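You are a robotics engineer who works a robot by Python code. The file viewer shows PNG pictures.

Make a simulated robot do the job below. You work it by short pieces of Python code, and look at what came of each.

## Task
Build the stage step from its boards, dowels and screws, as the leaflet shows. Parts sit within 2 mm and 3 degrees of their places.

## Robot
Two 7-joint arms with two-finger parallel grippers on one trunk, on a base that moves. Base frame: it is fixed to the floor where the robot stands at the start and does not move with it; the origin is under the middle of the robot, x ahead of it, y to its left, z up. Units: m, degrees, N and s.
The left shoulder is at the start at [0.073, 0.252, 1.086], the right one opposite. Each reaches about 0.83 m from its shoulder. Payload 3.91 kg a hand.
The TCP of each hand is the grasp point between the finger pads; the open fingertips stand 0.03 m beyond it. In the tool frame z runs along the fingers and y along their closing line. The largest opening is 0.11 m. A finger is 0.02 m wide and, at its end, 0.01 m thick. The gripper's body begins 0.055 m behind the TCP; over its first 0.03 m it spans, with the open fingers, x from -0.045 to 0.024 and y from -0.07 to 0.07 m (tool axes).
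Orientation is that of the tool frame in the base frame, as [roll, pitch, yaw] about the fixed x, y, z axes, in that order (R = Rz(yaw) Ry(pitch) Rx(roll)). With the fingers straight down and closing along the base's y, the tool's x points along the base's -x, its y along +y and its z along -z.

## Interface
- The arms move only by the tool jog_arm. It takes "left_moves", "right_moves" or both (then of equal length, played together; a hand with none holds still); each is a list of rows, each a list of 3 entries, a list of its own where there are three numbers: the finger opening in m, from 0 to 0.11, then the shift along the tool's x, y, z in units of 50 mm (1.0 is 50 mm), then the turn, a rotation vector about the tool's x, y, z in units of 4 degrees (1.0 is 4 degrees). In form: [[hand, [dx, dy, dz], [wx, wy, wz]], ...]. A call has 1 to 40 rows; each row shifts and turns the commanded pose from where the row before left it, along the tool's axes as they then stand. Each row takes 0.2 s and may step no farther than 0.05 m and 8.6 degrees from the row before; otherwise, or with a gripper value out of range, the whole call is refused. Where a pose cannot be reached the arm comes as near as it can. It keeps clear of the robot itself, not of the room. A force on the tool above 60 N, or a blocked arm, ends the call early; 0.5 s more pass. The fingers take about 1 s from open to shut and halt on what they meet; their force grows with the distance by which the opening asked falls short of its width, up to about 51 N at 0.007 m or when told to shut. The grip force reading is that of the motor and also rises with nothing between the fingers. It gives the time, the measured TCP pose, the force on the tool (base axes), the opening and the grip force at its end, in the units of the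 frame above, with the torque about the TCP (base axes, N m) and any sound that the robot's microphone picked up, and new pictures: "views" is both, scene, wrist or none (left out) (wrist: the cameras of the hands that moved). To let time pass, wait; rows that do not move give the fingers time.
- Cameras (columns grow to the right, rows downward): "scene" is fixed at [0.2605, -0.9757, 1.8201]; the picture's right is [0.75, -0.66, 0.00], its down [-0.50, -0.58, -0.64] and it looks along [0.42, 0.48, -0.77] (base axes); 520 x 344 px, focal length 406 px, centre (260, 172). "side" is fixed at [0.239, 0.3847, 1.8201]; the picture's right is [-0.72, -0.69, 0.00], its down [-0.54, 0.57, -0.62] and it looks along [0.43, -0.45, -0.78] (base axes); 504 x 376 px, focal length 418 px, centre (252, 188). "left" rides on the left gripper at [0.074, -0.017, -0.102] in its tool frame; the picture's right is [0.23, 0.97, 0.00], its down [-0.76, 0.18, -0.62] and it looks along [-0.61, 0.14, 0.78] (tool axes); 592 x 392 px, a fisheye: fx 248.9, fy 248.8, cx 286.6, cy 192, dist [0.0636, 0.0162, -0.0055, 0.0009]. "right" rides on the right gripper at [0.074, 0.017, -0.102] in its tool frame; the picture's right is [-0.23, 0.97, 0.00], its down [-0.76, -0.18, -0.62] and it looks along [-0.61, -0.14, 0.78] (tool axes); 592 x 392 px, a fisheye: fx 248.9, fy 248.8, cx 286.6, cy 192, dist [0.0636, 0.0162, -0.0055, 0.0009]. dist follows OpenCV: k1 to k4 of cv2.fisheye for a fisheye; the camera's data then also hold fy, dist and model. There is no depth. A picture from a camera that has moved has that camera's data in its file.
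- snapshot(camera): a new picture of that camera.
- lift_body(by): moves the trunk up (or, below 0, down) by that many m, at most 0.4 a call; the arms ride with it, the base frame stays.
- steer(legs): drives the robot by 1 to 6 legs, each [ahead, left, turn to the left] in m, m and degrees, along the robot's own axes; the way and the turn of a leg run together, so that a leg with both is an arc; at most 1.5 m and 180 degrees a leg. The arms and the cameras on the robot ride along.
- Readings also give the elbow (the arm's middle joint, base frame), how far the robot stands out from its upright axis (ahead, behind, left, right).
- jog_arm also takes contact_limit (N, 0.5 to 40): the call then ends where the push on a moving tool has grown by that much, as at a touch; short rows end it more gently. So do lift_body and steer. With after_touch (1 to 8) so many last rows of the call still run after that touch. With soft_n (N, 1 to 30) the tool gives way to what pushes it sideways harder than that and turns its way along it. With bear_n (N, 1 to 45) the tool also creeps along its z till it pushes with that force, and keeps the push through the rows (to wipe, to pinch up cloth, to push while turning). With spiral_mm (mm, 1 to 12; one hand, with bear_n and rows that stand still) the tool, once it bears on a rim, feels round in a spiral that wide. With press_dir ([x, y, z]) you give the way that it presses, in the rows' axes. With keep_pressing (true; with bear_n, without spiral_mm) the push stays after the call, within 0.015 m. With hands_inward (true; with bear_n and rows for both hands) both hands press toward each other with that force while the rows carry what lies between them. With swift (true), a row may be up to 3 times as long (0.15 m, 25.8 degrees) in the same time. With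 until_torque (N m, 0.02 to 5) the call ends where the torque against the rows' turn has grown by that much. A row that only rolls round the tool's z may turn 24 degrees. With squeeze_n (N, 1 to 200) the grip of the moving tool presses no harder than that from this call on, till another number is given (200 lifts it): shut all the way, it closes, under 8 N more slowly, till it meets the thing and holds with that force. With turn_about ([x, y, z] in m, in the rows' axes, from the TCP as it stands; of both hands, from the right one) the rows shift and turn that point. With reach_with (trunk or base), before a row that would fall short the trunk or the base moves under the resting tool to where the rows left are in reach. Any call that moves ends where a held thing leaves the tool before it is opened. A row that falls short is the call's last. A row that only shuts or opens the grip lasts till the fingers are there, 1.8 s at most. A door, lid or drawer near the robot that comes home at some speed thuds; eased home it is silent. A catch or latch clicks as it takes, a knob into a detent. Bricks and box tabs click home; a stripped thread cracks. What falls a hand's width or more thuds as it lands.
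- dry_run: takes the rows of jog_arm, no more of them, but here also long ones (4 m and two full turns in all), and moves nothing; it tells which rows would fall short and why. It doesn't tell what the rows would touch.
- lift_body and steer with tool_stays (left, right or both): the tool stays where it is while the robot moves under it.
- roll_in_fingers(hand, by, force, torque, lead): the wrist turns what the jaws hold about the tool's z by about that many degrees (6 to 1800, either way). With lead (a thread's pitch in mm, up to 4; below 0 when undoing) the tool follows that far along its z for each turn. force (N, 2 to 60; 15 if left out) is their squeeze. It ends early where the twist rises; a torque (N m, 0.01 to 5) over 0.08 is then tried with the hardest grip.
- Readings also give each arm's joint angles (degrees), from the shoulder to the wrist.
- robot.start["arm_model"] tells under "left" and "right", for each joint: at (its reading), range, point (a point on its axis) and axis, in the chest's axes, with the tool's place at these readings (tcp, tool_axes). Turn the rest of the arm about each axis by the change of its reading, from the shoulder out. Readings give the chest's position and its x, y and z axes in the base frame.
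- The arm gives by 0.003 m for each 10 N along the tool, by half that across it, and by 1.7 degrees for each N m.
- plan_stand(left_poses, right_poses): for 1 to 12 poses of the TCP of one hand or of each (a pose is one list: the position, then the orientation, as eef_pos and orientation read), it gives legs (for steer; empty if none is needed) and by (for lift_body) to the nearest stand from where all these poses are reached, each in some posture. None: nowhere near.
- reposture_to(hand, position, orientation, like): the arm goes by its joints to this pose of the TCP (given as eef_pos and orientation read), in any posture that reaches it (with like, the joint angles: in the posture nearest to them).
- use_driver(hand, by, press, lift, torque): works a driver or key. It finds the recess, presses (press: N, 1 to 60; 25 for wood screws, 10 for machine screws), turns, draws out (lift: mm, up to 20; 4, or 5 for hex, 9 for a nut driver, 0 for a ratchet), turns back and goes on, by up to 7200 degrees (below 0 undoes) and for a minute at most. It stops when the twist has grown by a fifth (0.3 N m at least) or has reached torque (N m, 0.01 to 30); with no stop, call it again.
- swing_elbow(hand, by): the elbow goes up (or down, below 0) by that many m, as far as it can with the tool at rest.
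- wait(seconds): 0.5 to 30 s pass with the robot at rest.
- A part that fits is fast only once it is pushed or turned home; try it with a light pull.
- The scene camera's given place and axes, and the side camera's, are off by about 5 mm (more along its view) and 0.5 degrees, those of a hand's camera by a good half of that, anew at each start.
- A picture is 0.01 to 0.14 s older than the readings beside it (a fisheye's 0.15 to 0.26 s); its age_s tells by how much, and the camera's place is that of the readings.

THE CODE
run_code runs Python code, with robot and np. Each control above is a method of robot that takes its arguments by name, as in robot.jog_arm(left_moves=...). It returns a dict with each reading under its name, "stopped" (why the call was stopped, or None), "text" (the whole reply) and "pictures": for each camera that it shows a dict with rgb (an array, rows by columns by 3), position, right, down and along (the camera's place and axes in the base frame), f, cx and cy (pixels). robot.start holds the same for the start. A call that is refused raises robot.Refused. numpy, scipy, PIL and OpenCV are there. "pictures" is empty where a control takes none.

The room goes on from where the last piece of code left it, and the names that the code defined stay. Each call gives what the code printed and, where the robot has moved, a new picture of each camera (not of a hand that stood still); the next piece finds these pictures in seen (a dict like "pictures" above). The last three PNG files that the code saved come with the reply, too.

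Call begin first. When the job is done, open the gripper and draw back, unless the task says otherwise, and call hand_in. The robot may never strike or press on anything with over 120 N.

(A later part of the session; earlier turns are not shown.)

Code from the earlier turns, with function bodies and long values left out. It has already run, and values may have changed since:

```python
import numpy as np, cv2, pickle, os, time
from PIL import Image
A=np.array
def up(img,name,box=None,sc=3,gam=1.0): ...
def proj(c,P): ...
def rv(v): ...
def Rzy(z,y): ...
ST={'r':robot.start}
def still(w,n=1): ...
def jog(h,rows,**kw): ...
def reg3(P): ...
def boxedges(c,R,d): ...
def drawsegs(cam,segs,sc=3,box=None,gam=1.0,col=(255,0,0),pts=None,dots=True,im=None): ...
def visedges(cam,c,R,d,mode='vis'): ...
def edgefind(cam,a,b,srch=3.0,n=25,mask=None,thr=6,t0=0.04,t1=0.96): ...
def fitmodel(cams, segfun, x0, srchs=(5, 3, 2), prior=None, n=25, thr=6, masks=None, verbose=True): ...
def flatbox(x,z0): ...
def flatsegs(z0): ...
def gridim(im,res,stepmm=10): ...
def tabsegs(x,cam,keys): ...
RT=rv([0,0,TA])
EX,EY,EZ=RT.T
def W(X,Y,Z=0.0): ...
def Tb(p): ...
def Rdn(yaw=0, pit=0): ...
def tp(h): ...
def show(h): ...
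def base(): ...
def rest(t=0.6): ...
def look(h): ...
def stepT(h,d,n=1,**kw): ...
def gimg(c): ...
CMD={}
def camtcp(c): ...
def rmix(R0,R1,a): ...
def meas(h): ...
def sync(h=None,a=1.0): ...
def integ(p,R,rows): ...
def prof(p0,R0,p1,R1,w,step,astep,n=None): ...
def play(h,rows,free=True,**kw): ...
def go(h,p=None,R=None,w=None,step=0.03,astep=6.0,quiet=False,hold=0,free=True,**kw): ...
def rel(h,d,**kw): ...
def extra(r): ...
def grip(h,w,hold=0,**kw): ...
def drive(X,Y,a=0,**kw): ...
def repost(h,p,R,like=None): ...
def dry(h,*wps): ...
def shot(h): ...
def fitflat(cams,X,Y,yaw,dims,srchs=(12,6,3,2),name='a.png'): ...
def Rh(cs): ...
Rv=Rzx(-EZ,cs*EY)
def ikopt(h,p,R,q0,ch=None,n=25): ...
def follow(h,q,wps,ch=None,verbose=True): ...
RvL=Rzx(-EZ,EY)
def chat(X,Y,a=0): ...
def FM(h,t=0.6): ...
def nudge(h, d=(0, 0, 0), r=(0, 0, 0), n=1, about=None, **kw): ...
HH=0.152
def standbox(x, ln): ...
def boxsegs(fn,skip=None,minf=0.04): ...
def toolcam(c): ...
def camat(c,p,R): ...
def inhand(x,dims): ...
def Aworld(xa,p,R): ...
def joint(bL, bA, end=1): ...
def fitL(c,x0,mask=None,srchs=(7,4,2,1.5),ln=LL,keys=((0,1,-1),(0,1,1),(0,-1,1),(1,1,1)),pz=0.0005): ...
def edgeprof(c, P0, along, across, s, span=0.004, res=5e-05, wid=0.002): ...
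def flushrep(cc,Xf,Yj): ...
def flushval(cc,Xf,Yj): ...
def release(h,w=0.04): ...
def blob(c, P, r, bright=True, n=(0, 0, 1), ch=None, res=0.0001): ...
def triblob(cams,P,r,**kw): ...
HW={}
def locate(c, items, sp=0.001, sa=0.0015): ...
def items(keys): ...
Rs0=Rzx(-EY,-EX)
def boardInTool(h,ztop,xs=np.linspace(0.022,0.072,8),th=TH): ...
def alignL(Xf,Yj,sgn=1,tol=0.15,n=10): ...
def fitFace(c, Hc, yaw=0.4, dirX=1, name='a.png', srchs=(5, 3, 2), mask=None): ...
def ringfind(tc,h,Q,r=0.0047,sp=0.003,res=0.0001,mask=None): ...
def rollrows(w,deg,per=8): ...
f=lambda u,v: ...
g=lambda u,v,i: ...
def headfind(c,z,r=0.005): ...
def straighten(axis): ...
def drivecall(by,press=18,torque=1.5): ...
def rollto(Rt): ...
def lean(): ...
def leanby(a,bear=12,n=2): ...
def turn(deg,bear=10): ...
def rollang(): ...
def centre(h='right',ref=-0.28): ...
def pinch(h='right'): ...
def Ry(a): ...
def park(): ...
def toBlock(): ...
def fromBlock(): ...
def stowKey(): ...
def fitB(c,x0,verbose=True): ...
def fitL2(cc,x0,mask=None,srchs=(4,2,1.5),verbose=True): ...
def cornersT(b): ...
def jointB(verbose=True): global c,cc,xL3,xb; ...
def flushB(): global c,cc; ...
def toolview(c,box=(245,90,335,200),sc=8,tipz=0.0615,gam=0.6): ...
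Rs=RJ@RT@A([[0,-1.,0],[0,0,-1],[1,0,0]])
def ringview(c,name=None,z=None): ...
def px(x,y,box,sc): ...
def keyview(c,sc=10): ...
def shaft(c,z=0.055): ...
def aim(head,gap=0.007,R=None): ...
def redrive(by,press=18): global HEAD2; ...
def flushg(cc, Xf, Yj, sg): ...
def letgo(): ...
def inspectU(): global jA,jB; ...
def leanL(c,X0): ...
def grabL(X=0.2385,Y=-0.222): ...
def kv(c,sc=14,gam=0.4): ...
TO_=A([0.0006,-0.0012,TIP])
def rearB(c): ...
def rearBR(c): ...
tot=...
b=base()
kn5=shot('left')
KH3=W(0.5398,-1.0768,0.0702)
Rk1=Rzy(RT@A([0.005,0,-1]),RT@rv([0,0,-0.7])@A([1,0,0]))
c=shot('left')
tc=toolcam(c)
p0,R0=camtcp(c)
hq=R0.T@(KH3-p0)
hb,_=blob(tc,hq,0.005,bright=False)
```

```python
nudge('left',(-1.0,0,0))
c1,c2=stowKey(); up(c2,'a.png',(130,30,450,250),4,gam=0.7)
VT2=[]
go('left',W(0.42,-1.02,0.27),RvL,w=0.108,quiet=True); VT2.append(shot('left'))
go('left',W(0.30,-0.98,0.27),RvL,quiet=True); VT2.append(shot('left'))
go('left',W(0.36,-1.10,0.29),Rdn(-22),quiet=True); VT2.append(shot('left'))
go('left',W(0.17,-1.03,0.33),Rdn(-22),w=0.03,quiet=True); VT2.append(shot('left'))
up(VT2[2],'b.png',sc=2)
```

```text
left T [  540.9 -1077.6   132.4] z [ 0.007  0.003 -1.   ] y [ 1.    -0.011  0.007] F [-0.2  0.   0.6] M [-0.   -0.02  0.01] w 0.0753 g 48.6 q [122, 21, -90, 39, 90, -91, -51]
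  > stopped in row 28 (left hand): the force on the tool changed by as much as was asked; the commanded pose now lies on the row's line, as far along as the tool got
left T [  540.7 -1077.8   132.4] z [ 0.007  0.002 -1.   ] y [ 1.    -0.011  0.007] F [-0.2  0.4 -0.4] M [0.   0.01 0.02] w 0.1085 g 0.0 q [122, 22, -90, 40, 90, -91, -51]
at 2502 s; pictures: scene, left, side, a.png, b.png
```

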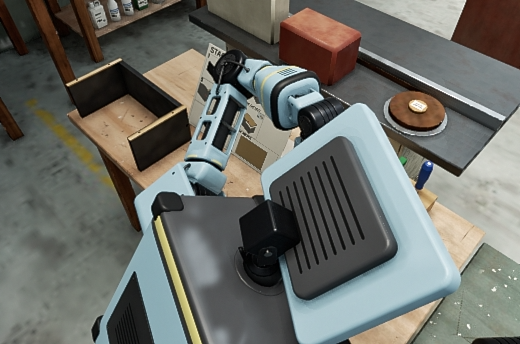

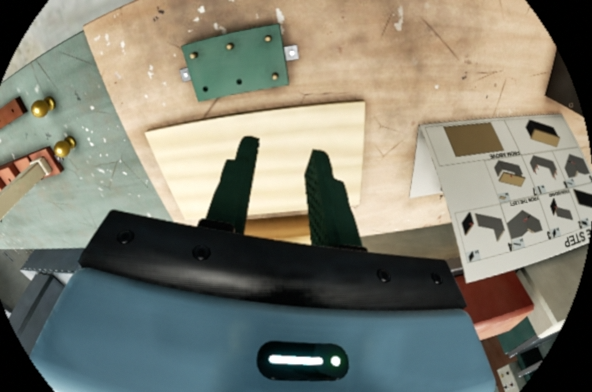

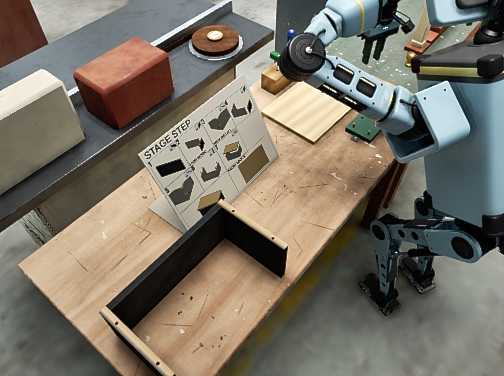

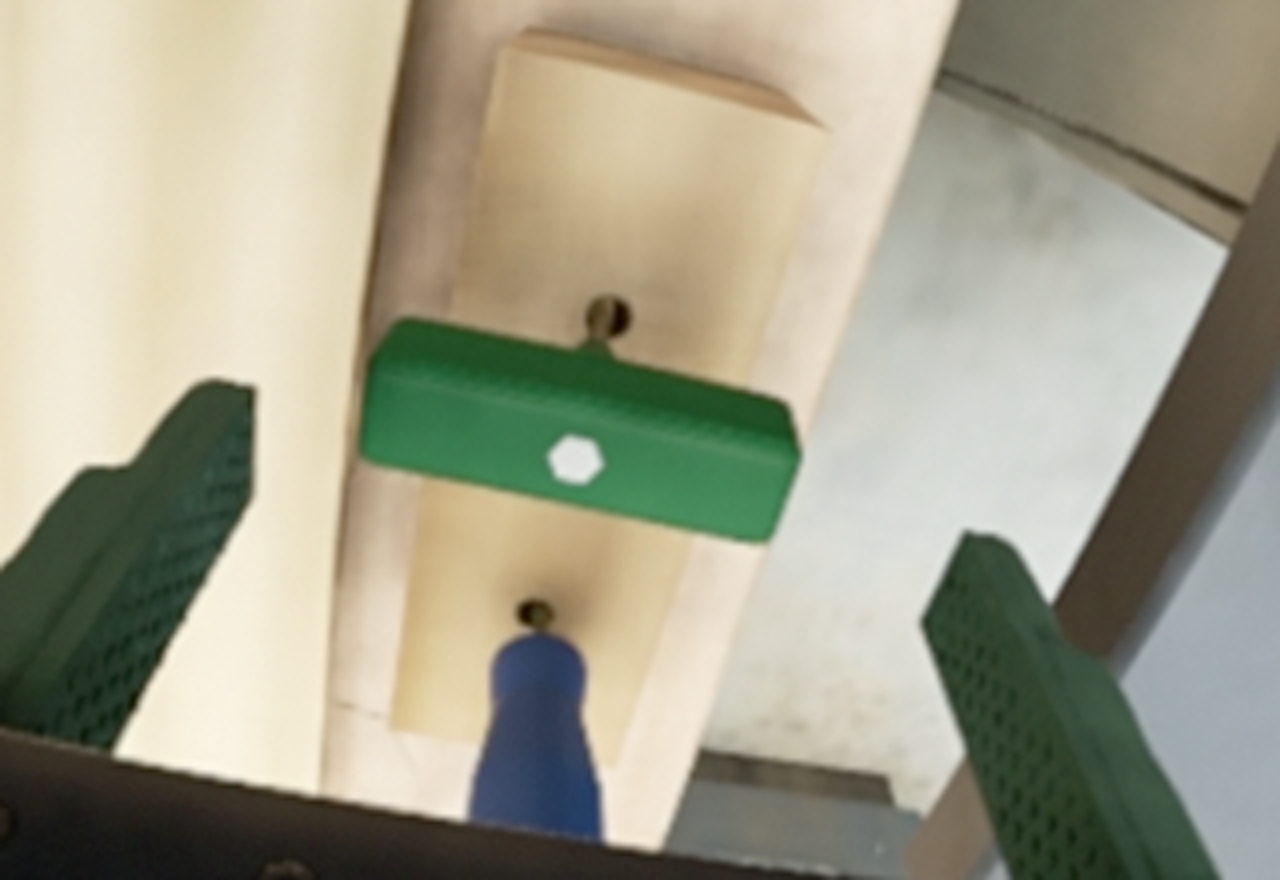

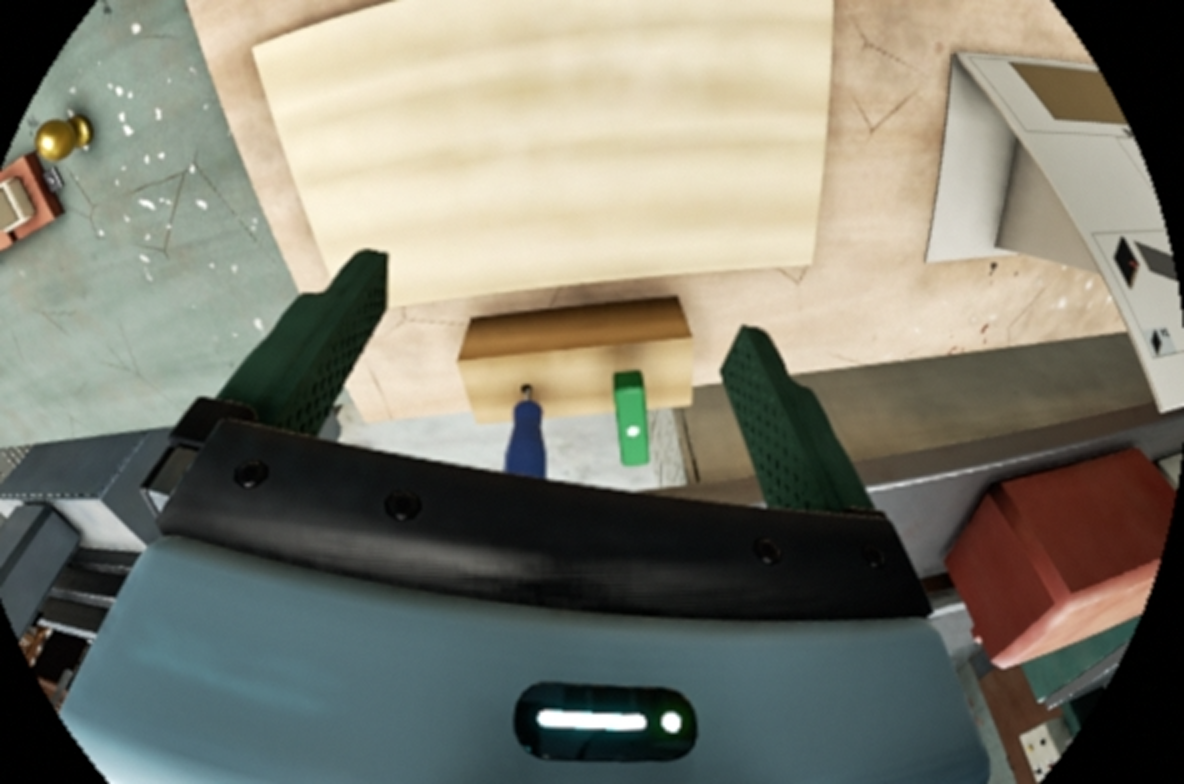

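```python
fromBlock(); drive(-0.38,-1.10); b=base()
go('right',W(b[0]+0.38,b[1]-0.22,0.28),Rdn(),w=0.026,astep=8)
ALLD=['d1','d2','d3','d4']
def hoverD(h,k,keys):
    t=Tb(HW[k]); go(h,W(t[0],t[1],0.18),Rdn(),w=0.026,quiet=True); go(h,W(t[0],t[1],0.085),Rdn(),step=0.02,quiet=True)
    c=shot(h); q,_=blob(toolcam(c),camtcp(c)[1].T@(HW[k]-camtcp(c)[0]),0.0035,ch=0); print('dowel top in tool',np.round(q*1000,2))
    pl,Rl_=locate(c,items(keys)); print('by locate',np.round(Rl_.T@(HW[k]-pl)*1000,2)); return c,q
c,q=hoverD('left','d1',ALLD); show('left')
Image.fromarray(drawsegs(toolcam(c),[],5,(200,60,420,220),pts=[q,A([0,0,q[2]])])).save('a.png')
```

```text
base [ -0.4023  -1.0797 -21.8492] None
base [-0.3788 -1.0944 -0.3492] None
go err 2.3mm 0.2deg right T [   -0.  -1313.1   281.4] z [-0.    -0.003 -1.   ] y [ 0.001  1.    -0.003] F [ 0.4 -0.1  0.8] M [-0.02  0.01 -0.02] w 0.0258 g 0.1 q [153, 53, -95, 125, 118, -96, 73]
dowel top in tool [ 1.48  1.27 50.16]
locate n 4 res px 0.09 shift [0.7053 0.7722 0.2377] [-0.0055  0.0081 -0.0324]
by locate [ 1.41  1.35 50.4 ]
left T [  179.7 -1048.     84.8] z [ 0.    -0.002 -1.   ] y [-0.003  1.    -0.002] F [-0.2  0.3 -0.5] M [-0.02  0.01  0.  ] w 0.0263 g 0.2 q [123, 16, -99, 81, 93, -82, 66]
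at 2516 s; pictures: scene, right, left, side, a.png
```

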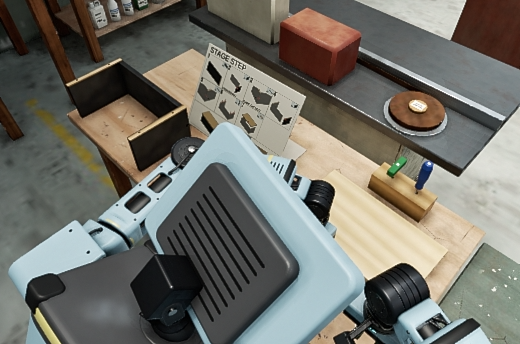

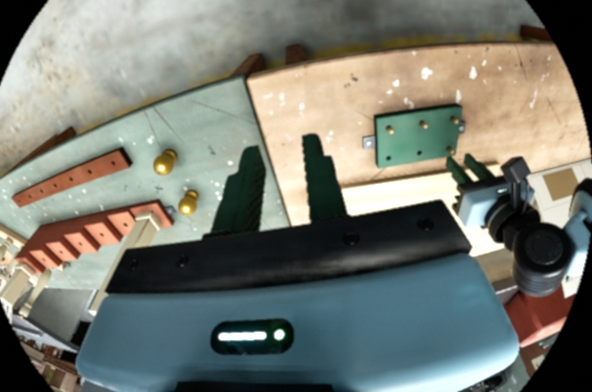

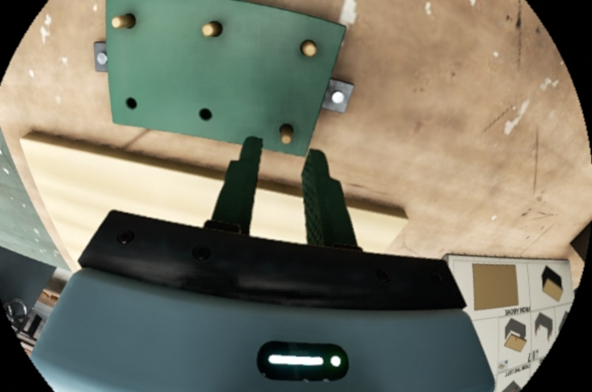

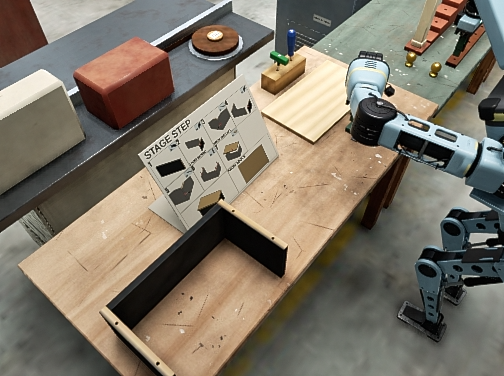

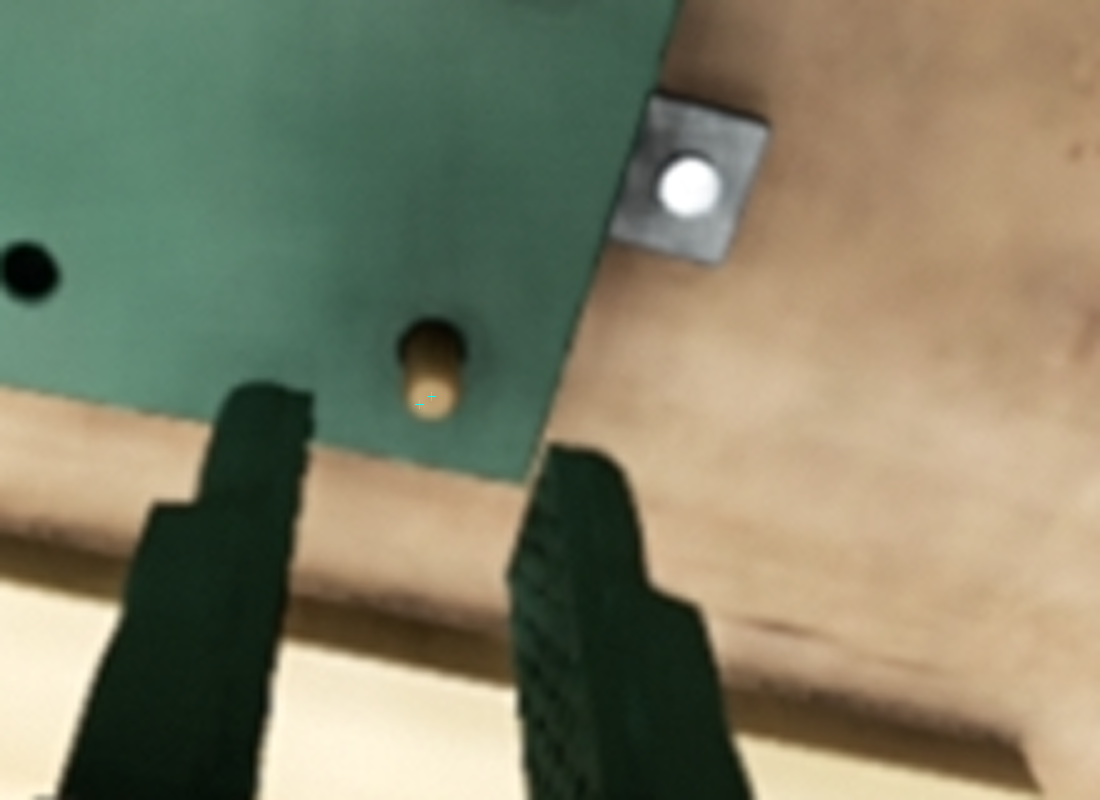

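```python
YC={'left':0.0005,'right':-0.0003}
def takeD(h,k,keys,q):
    R=CMD[h][1]; d=RT.T@R@A([q[0],q[1]-YC[h],0])*1000
    nudge(h,(d[0],d[1],-20),n=4); c=shot(h)
    pl,Rl_=locate(c,items(keys)); q=Rl_.T@(HW[k]-pl); print('top in tool',np.round(q*1000,2)); d=RT.T@R@A([q[0],q[1]-YC[h],0])*1000
    r=nudge(h,(d[0]*0.7,d[1]*0.7,-(q[2]-0.0185)*1000),n=5,contact_limit=4); extra(r)
    grip(h,0.014,hold=1); jog(h,still(0.008,2)); grip(h,0.0,hold=2); cg=shot(h)
    pl,Rl_=locate(cg,items([x for x in keys if x!=k])) if len(keys)>1 else camtcp(cg); q=Rl_.T@(HW[k]-pl); print('top in tool at grip',np.round(q*1000,2))
    r=nudge(h,(0,0,20),n=8,contact_limit=10); extra(r); show(h); rel(h,[0,0,0.07],step=0.02,quiet=True); c2=shot(h)
    return q[2]+0.030,cg,c2
def dview(c,zt,sc=10,gam=0.6,pts=()):
    y=YC[c['h']]; return drawsegs(toolcam(c),[(A([0,y+s,zt-0.03]),A([0,y+s,zt])) for s in(-0.004,0.004)],sc,(255,115,315,195),gam=gam,pts=[A([0,y,zt]),A([0,y,zt-0.03])]+list(pts))
ZD={}
ZD['left'],cg,c2=takeD('left','d1',ALLD,q)
Image.fromarray(np.hstack([dview(cg,ZD['left']),dview(c2,ZD['left'])])).save('a.png')
```

```text
locate n 4 res px 0.09 shift [ 0.6814 -0.539   0.9602] [ 0.0114 -0.0067 -0.1413]
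top in tool [-0.42 -0.53 31.11]
left T [  178.1 -1046.9    52.7] z [ 0.    -0.002 -1.   ] y [-0.003  1.    -0.002] F [-0.6  0.1 -0.3] M [0.   0.01 0.  ] w 0.0145 g 0.2 q [120, 15, -101, 81, 92, -79, 66]
left T [  178.1 -1046.9    52.7] z [ 0.    -0.002 -1.   ] y [-0.003  1.    -0.002] F [ 0.4  0.2 -0.7] M [0.05 0.03 0.02] w 0.0062 g 50.8 q [120, 15, -101, 81, 92, -79, 66]
locate n 3 res px 0.13 shift [-0.2768 -0.0953  0.0367] [ 0.0195  0.0009 -0.1342]
top in tool at grip [ 0.34 -0.01 18.14]
left T [  177.9 -1046.4    72.2] z [ 0.    -0.002 -1.   ] y [-0.003  1.    -0.002] F [ 0.1 -1.   0.1] M [0.01 0.01 0.01] w 0.0062 g 51.1 q [122, 16, -100, 82, 93, -80, 66]
at 2526 s; pictures: scene, left, side, a.png
```

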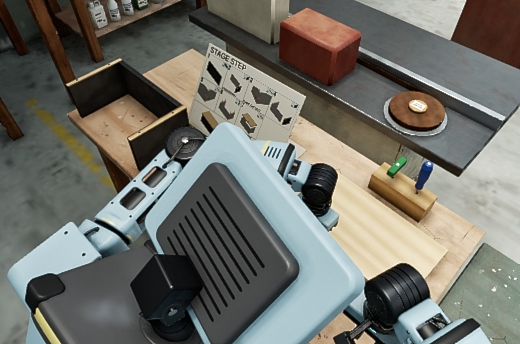

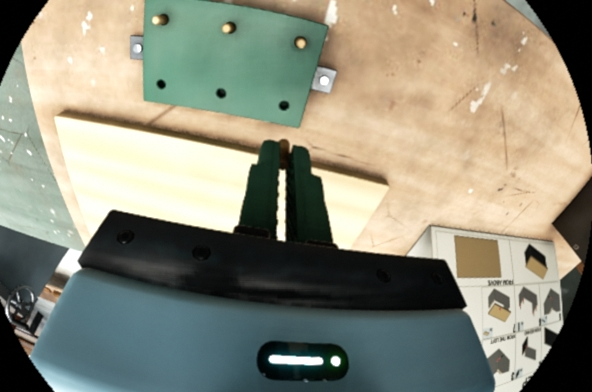

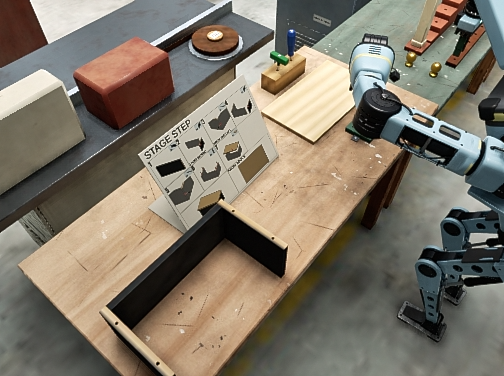

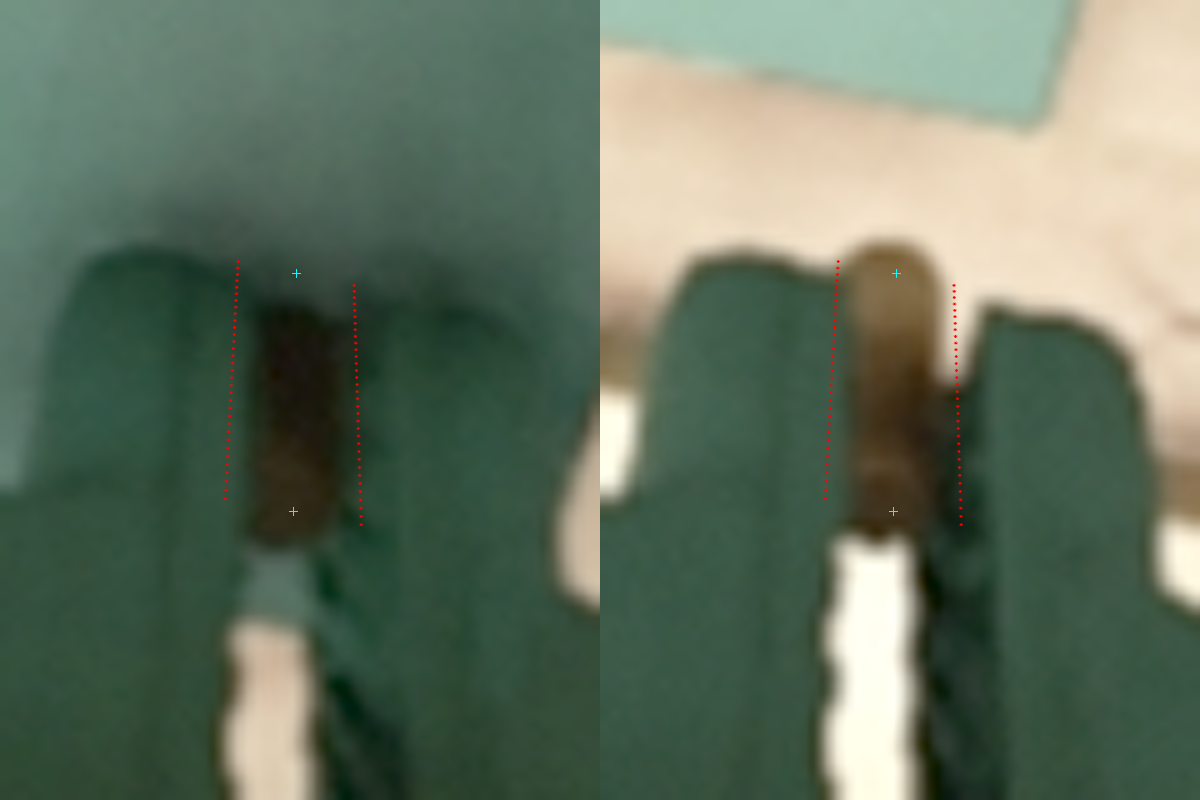

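```python
DL=c2; b=base()
go('left',W(0.15,-1.0,0.22),Rdn(),quiet=True); go('left',W(b[0]+0.38,b[1]+0.20,0.28),Rdn(),quiet=True)
c,q=hoverD('right','d4',['d2','d3','d4']); i0=drawsegs(toolcam(c),[],10,(255,105,315,185),pts=[q,A([0,0,q[2]])])
ZD['right'],cg,c2=takeD('right','d4',['d2','d3','d4'],q); DR=c2
Image.fromarray(np.hstack([i0,dview(cg,ZD['right']),dview(c2,ZD['right'])])).save('a.png')
```

```text
dowel top in tool [ 0.67  0.49 49.63]
locate n 3 res px 0.14 shift [ 0.3497  0.0035 -0.6012] [-0.0362 -0.0019  0.0372]
by locate [ 0.72  0.6  49.03]
locate n 3 res px 0.07 shift [ 0.2143  0.2315 -0.6698] [-0.0214 -0.0007  0.0065]
top in tool [-0.5   0.28 30.28]
right T [  119.1 -1165.3    52.8] z [-0.002 -0.003 -1.   ] y [-0.003  1.    -0.003] F [ 0.4 -1.2 -0.1] M [ 0.03 -0.01 -0.04] w 0.0137 g 0.0 q [126, 22, -108, 98, 93, -74, 75]
right T [  119.1 -1165.3    52.8] z [-0.002 -0.003 -1.   ] y [-0.003  1.    -0.003] F [ 0.3 -0.5  0.1] M [-0.02 -0.01 -0.03] w 0.0059 g 51.5 q [126, 22, -108, 98, 93, -74, 75]
locate n 2 res px 0.03 shift [-0.7855  0.8331 -0.5015] [-0.0056  0.0014  0.0042]
top in tool at grip [ 0.43 -0.36 18.09]
right T [  117.3 -1166.2    73.6] z [-0.002 -0.003 -1.   ] y [-0.003  1.    -0.003] F [-0.4  0.2 -1.2] M [-0.01 -0.01  0.  ] w 0.0059 g 50.7 q [127, 22, -106, 99, 94, -76, 75]
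at 2544 s; pictures: scene, right, left, side, a.png
```

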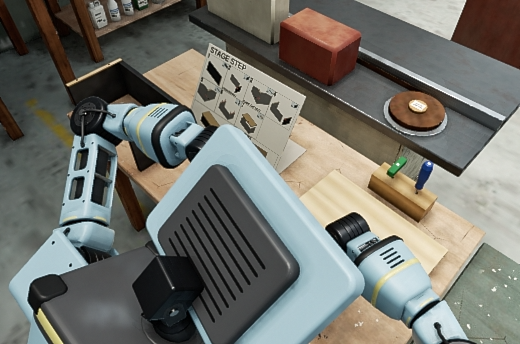

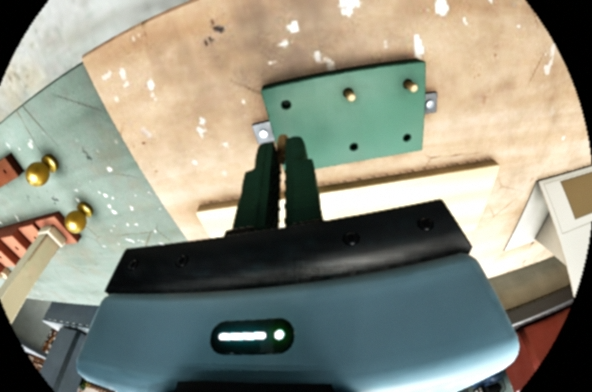

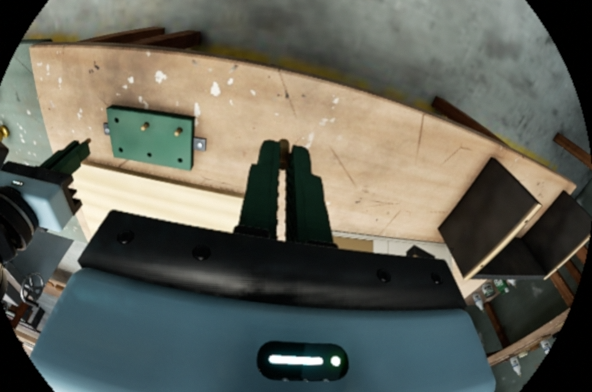

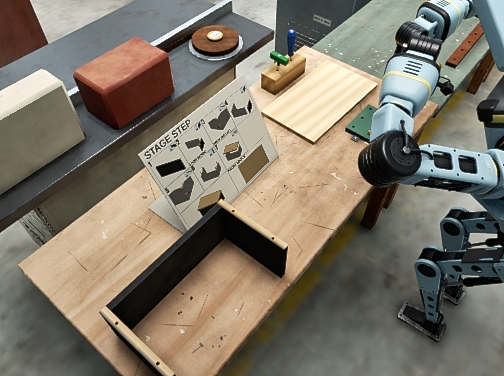

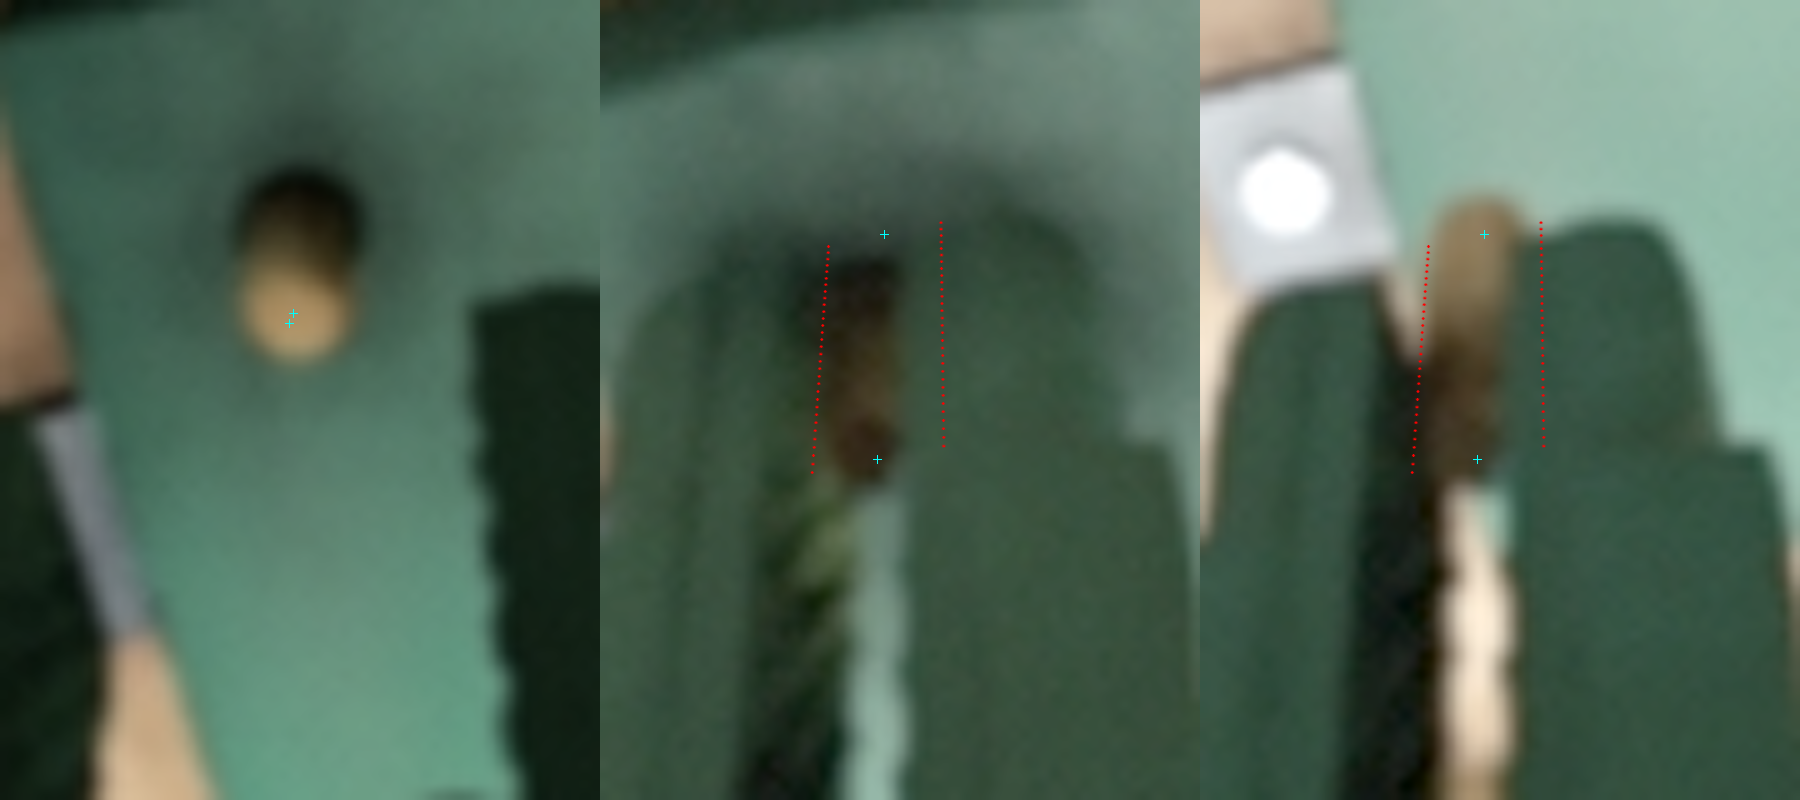

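```python
b=base(); go('right',W(0.10,-1.22,0.22),Rdn(),quiet=True); go('right',W(b[0]+0.38,b[1]-0.20,0.28),Rdn(),quiet=True)
drive(-0.42,-1.09); drive(-0.42,-0.245); drive(-0.33,-0.245)
HO={'Bf':W(0.1985,-0.0545,HH),'Br':W(0.0685,-0.0545,HH),'Af':W(0.1985,-0.4355,HH),'Ar':W(0.0685,-0.4355,HH)}
def holeIn(c,k):
    p0,R0=camtcp(c); tc=toolcam(c); hq=R0.T@(HO[k]-p0); n=R0.T@EZ
    q,s=blob(tc,hq,0.004,bright=False,n=n); q,s=blob(tc,q,0.004,bright=False,n=n); return q,p0+R0@q,s
HV={}
for h,k in(('left','Bf'),('right','Af')):
    t=Tb(HO[k]); go(h,W(t[0],t[1],0.27),Rdn(),quiet=True); go(h,W(t[0]+0.012,t[1],0.235),Rdn(),step=0.015,quiet=True); c=shot(h); HV[h]=c
    q,P,s=holeIn(c,k); print(k,np.round(q*1000,1),np.round(Tb(P)*1000,1),s); HO[k]=P
Image.fromarray(np.hstack([drawsegs(toolcam(HV[h]),[],6,(235,60,335,190),gam=0.7,pts=[camtcp(HV[h])[1].T@(HO[k]-camtcp(HV[h])[0])]) for h,k in(('left','Bf'),('right','Af'))])).save('a.png')
```

```text
base [-0.411  -1.0902  0.0508] None
base [-0.4247 -0.2484 -0.2492] None
base [-0.3321 -0.2511 -0.1492] None
Bf [11.1 -4.3 84.3] [200.  -58.1 152. ] 94.737366
Af [10.3 -2.2 83.3] [ 199.3 -438.4  152. ] 78.37898
at 2566 s; pictures: scene, right, left, side, a.png
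```

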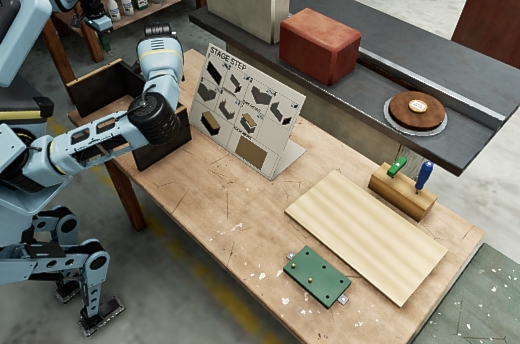

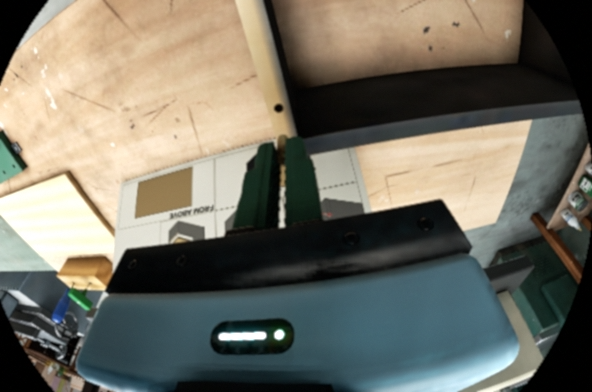

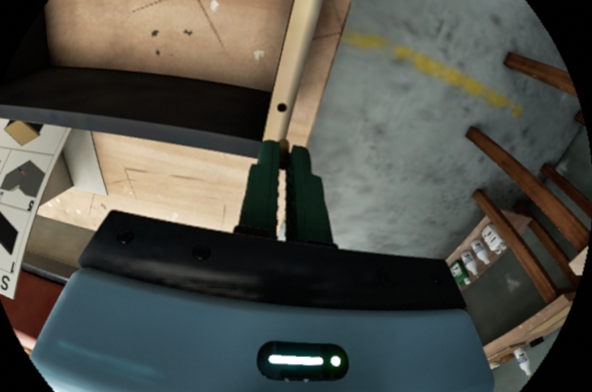

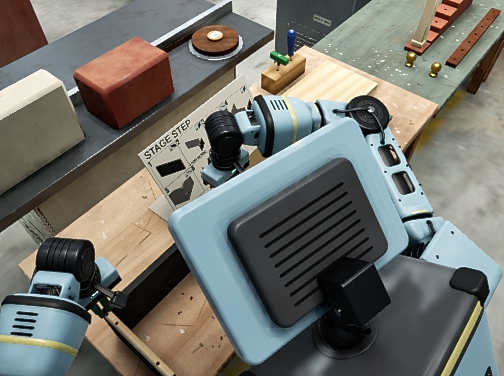

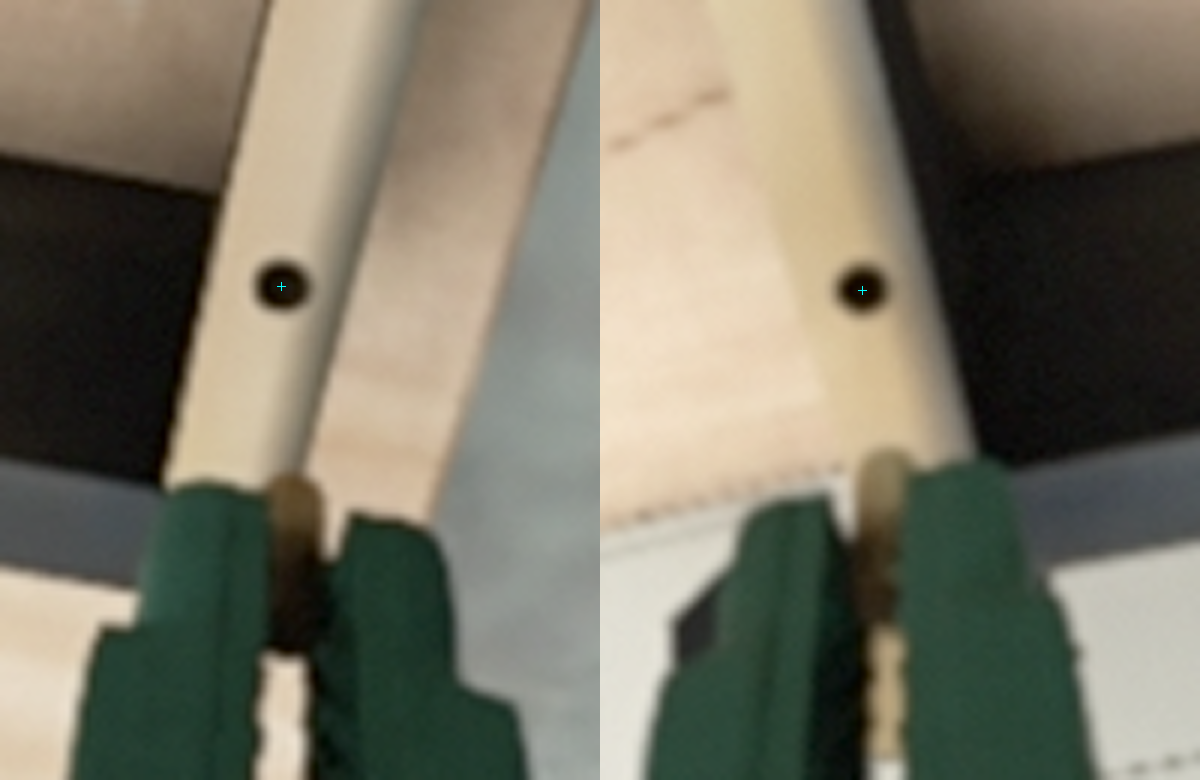

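```python
DT={'left':A([-0.0005,0.0002,ZD['left']]),'right':A([-0.0003,-0.0005,ZD['right']])}
def aimD(h,k):
    R=Rdn(); go(h,HO[k]+EZ*0.019-R@DT[h],R,step=0.006,quiet=True)
    for i in range(4):
        c=shot(h); q,P,s=holeIn(c,k); p0,R0=camtcp(c); e=RT.T@(R0@(q-DT[h]))*1000; print('hole from tip',np.round(e,2),round(float(s)))
        if np.hypot(e[0],e[1])<0.35: break
        nudge(h,(e[0]*0.7,e[1]*0.7,0))
    return c,q,e
def feedD(h,e,fmax=5,zmax=16):
    gap=-e[2]; nudge(h,(0,0,-(gap-2)),n=6); dep=-2; c=shot(h)
    while dep<zmax:
        nudge(h,(0,0,-1)); dep+=1; F,M=FM(h,0.5); print('depth',dep,np.round(F,1),np.round(M,2),np.round(tp(h)*1000,1))
        if F[2]>fmax or np.hypot(F[0],F[1])>5: break
    return c,dep
c,q,e=aimD('left','Bf'); i0=dview(c,ZD['left'],pts=[q])
c2,dep=feedD('left',e); Image.fromarray(np.hstack([i0,dview(c2,ZD['left']),dview(shot('left'),ZD['left'])])).save('a.png')
```

```text
hole from tip [ -0.35   0.12 -19.69] 82
hole from tip [ -0.47   0.12 -19.8 ] 82
hole from tip [ -0.36   0.11 -19.79] 79
hole from tip [  0.04  -0.6  -19.08] 81
depth -1 [-0.5 -0.3 -0.4] [-0.01  0.04  0.  ] [197.7 -58.7 201.6]
depth 0 [0.2 0.4 0.1] [-0.02  0.    0.02] [197.9 -58.2 200.4]
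depth 1 [0.6 0.4 0.2] [0.03 0.01 0.  ] [196.8 -57.9 199.4]
depth 2 [-0.8  0.7  0. ] [ 0.01 -0.04  0.01] [198.4 -58.4 198.4]
depth 3 [ 0.6 -0.3  3.3] [-0.02  0.01  0.  ] [198.3 -58.4 198.4]
depth 4 [0.4 1.2 4.5] [0.02 0.03 0.  ] [198.3 -58.4 198.4]
depth 5 [0.6 1.5 5.7] [0.03 0.02 0.  ] [198.3 -58.4 198.4]
at 2580 s; pictures: scene, left, side, a.png
```

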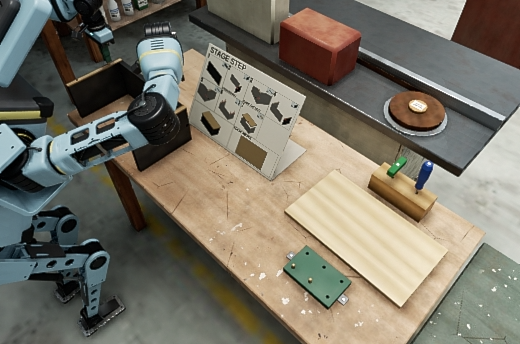

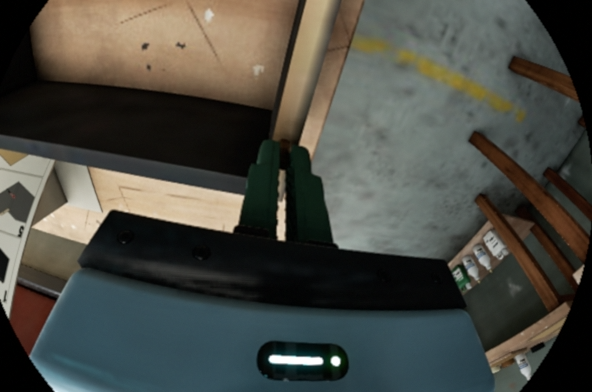

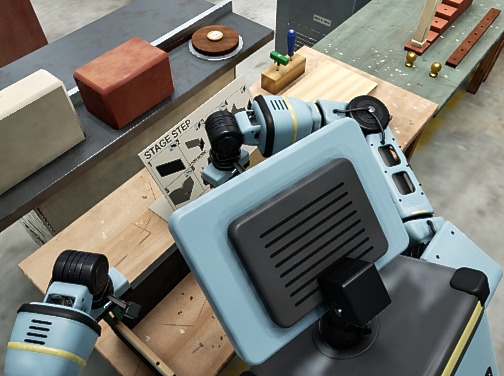

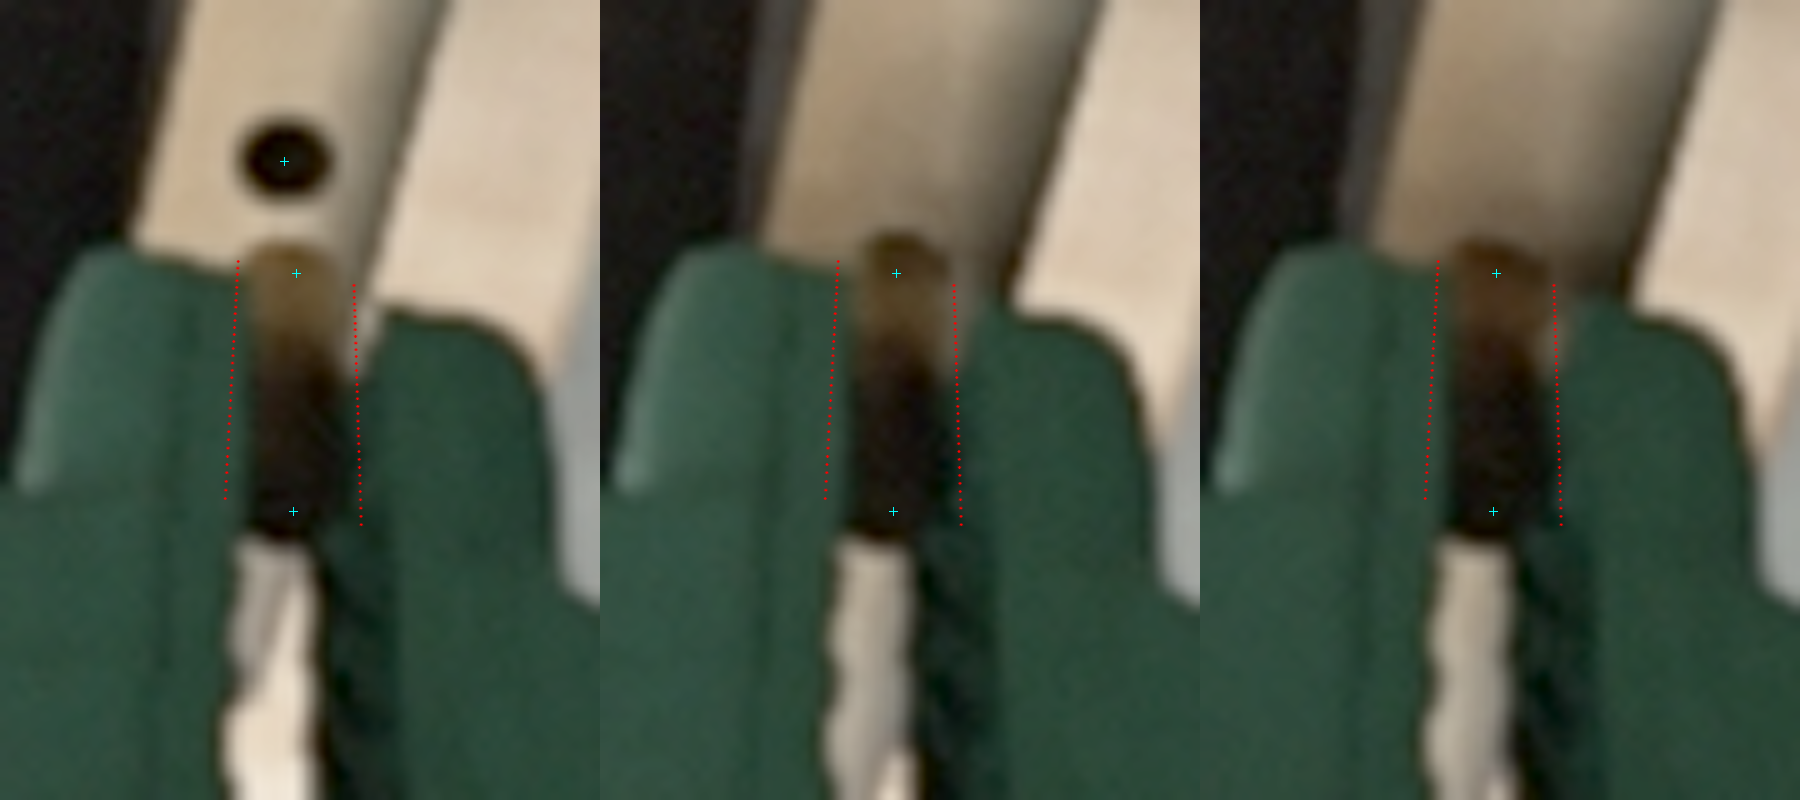

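```python
for i in range(10):
    nudge('left',(0,0,-1)); F,M=FM('left',0.5); print(np.round(Tb(CMD['left'][0])[2]*1000,1),np.round(F,1),np.round(M,2),np.round(Tb(meas('left')[0])*1000,1),ST['r']['left_gripper_width'])
    if F[2]>22 or np.hypot(F[0],F[1])>6: break
c=shot('left'); Image.fromarray(dview(c,ZD['left'],gam=0.45)).save('a.png')
```

```text
194.2 [0.  0.4 7.6] [0.03 0.05 0.04] [198.1 -58.6 198.9] 0.0062
193.2 [-0.  -0.5  5.2] [ 0.   -0.08  0.03] [197.7 -58.3 199.2] 0.0062
192.2 [2.4 1.3 5.5] [ 0.07 -0.01  0.02] [198.4 -58.3 194.2] 0.0062
191.2 [2.4 0.4 4.1] [0.05 0.02 0.01] [197.9 -58.2 193.8] 0.0062
190.2 [2.5 2.1 6.6] [0.1  0.04 0.  ] [198.9 -57.9 193.6] 0.0062
189.2 [2.  2.4 8.2] [0.02 0.04 0.  ] [199.1 -57.3 193.1] 0.0062
188.2 [2.4 3.2 9.8] [0.08 0.05 0.03] [197.8 -58.5 192.3] 0.0062
187.2 [ 2.2  2.2 12.4] [ 0.08  0.04 -0.02] [198.7 -57.7 192.9] 0.0062
186.2 [ 1.2  2.3 12.2] [ 0.08  0.08 -0.01] [198.6 -57.7 192.7] 0.0062
185.2 [ 3.5  0.7 12.1] [0.03 0.02 0.  ] [199.  -58.4 191.5] 0.0062
at 2590 s; pictures: scene, left, side, a.png
```

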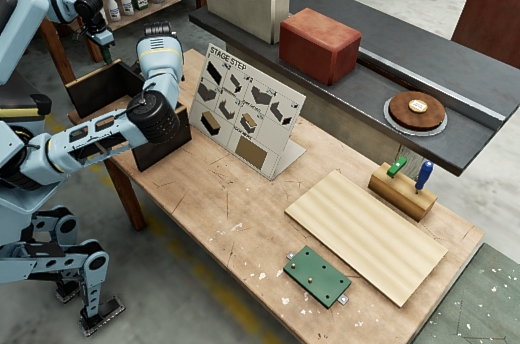

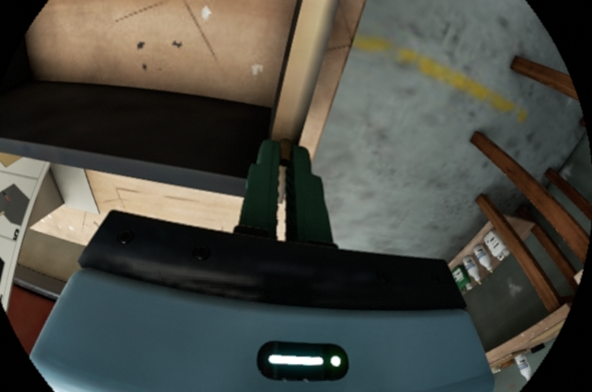

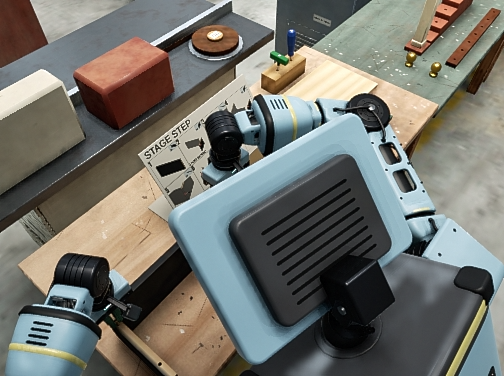

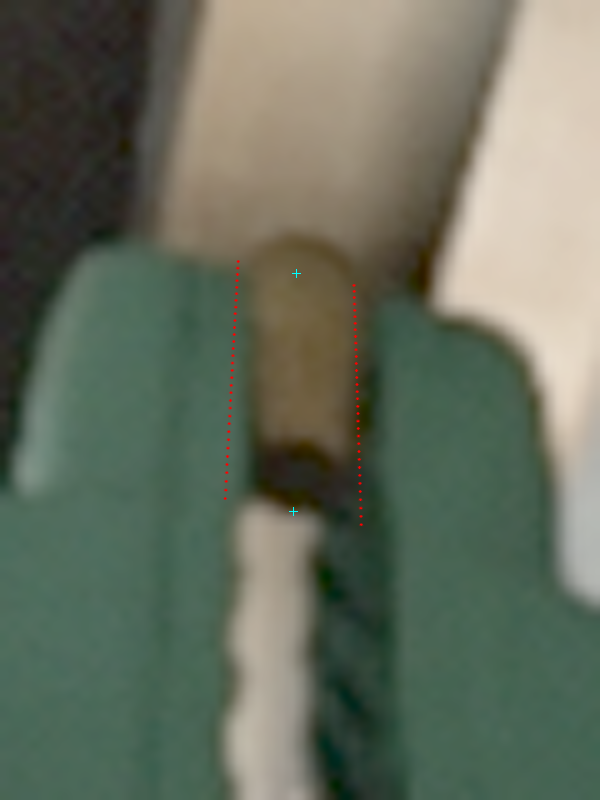

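```python
go('right',W(0.23,-0.25,0.225),Rdn(),step=0.02,quiet=True); cs_=shot('right')
uv=proj(cs_,HO['Bf']); print(uv); u,v=int(uv[0]),int(uv[1])
Image.fromarray(drawsegs(cs_,[(HO['Bf'],HO['Bf']+EZ*0.03)],10,(u-45,v-45,u+45,v+45),gam=0.6,pts=[HO['Bf']])).save('a.png')
up(c,'b.png',(200,60,380,220),6,gam=0.5)
```

```text
[505.3905  54.7051]
at 2593 s; pictures: scene, right, side, a.png, b.png
```

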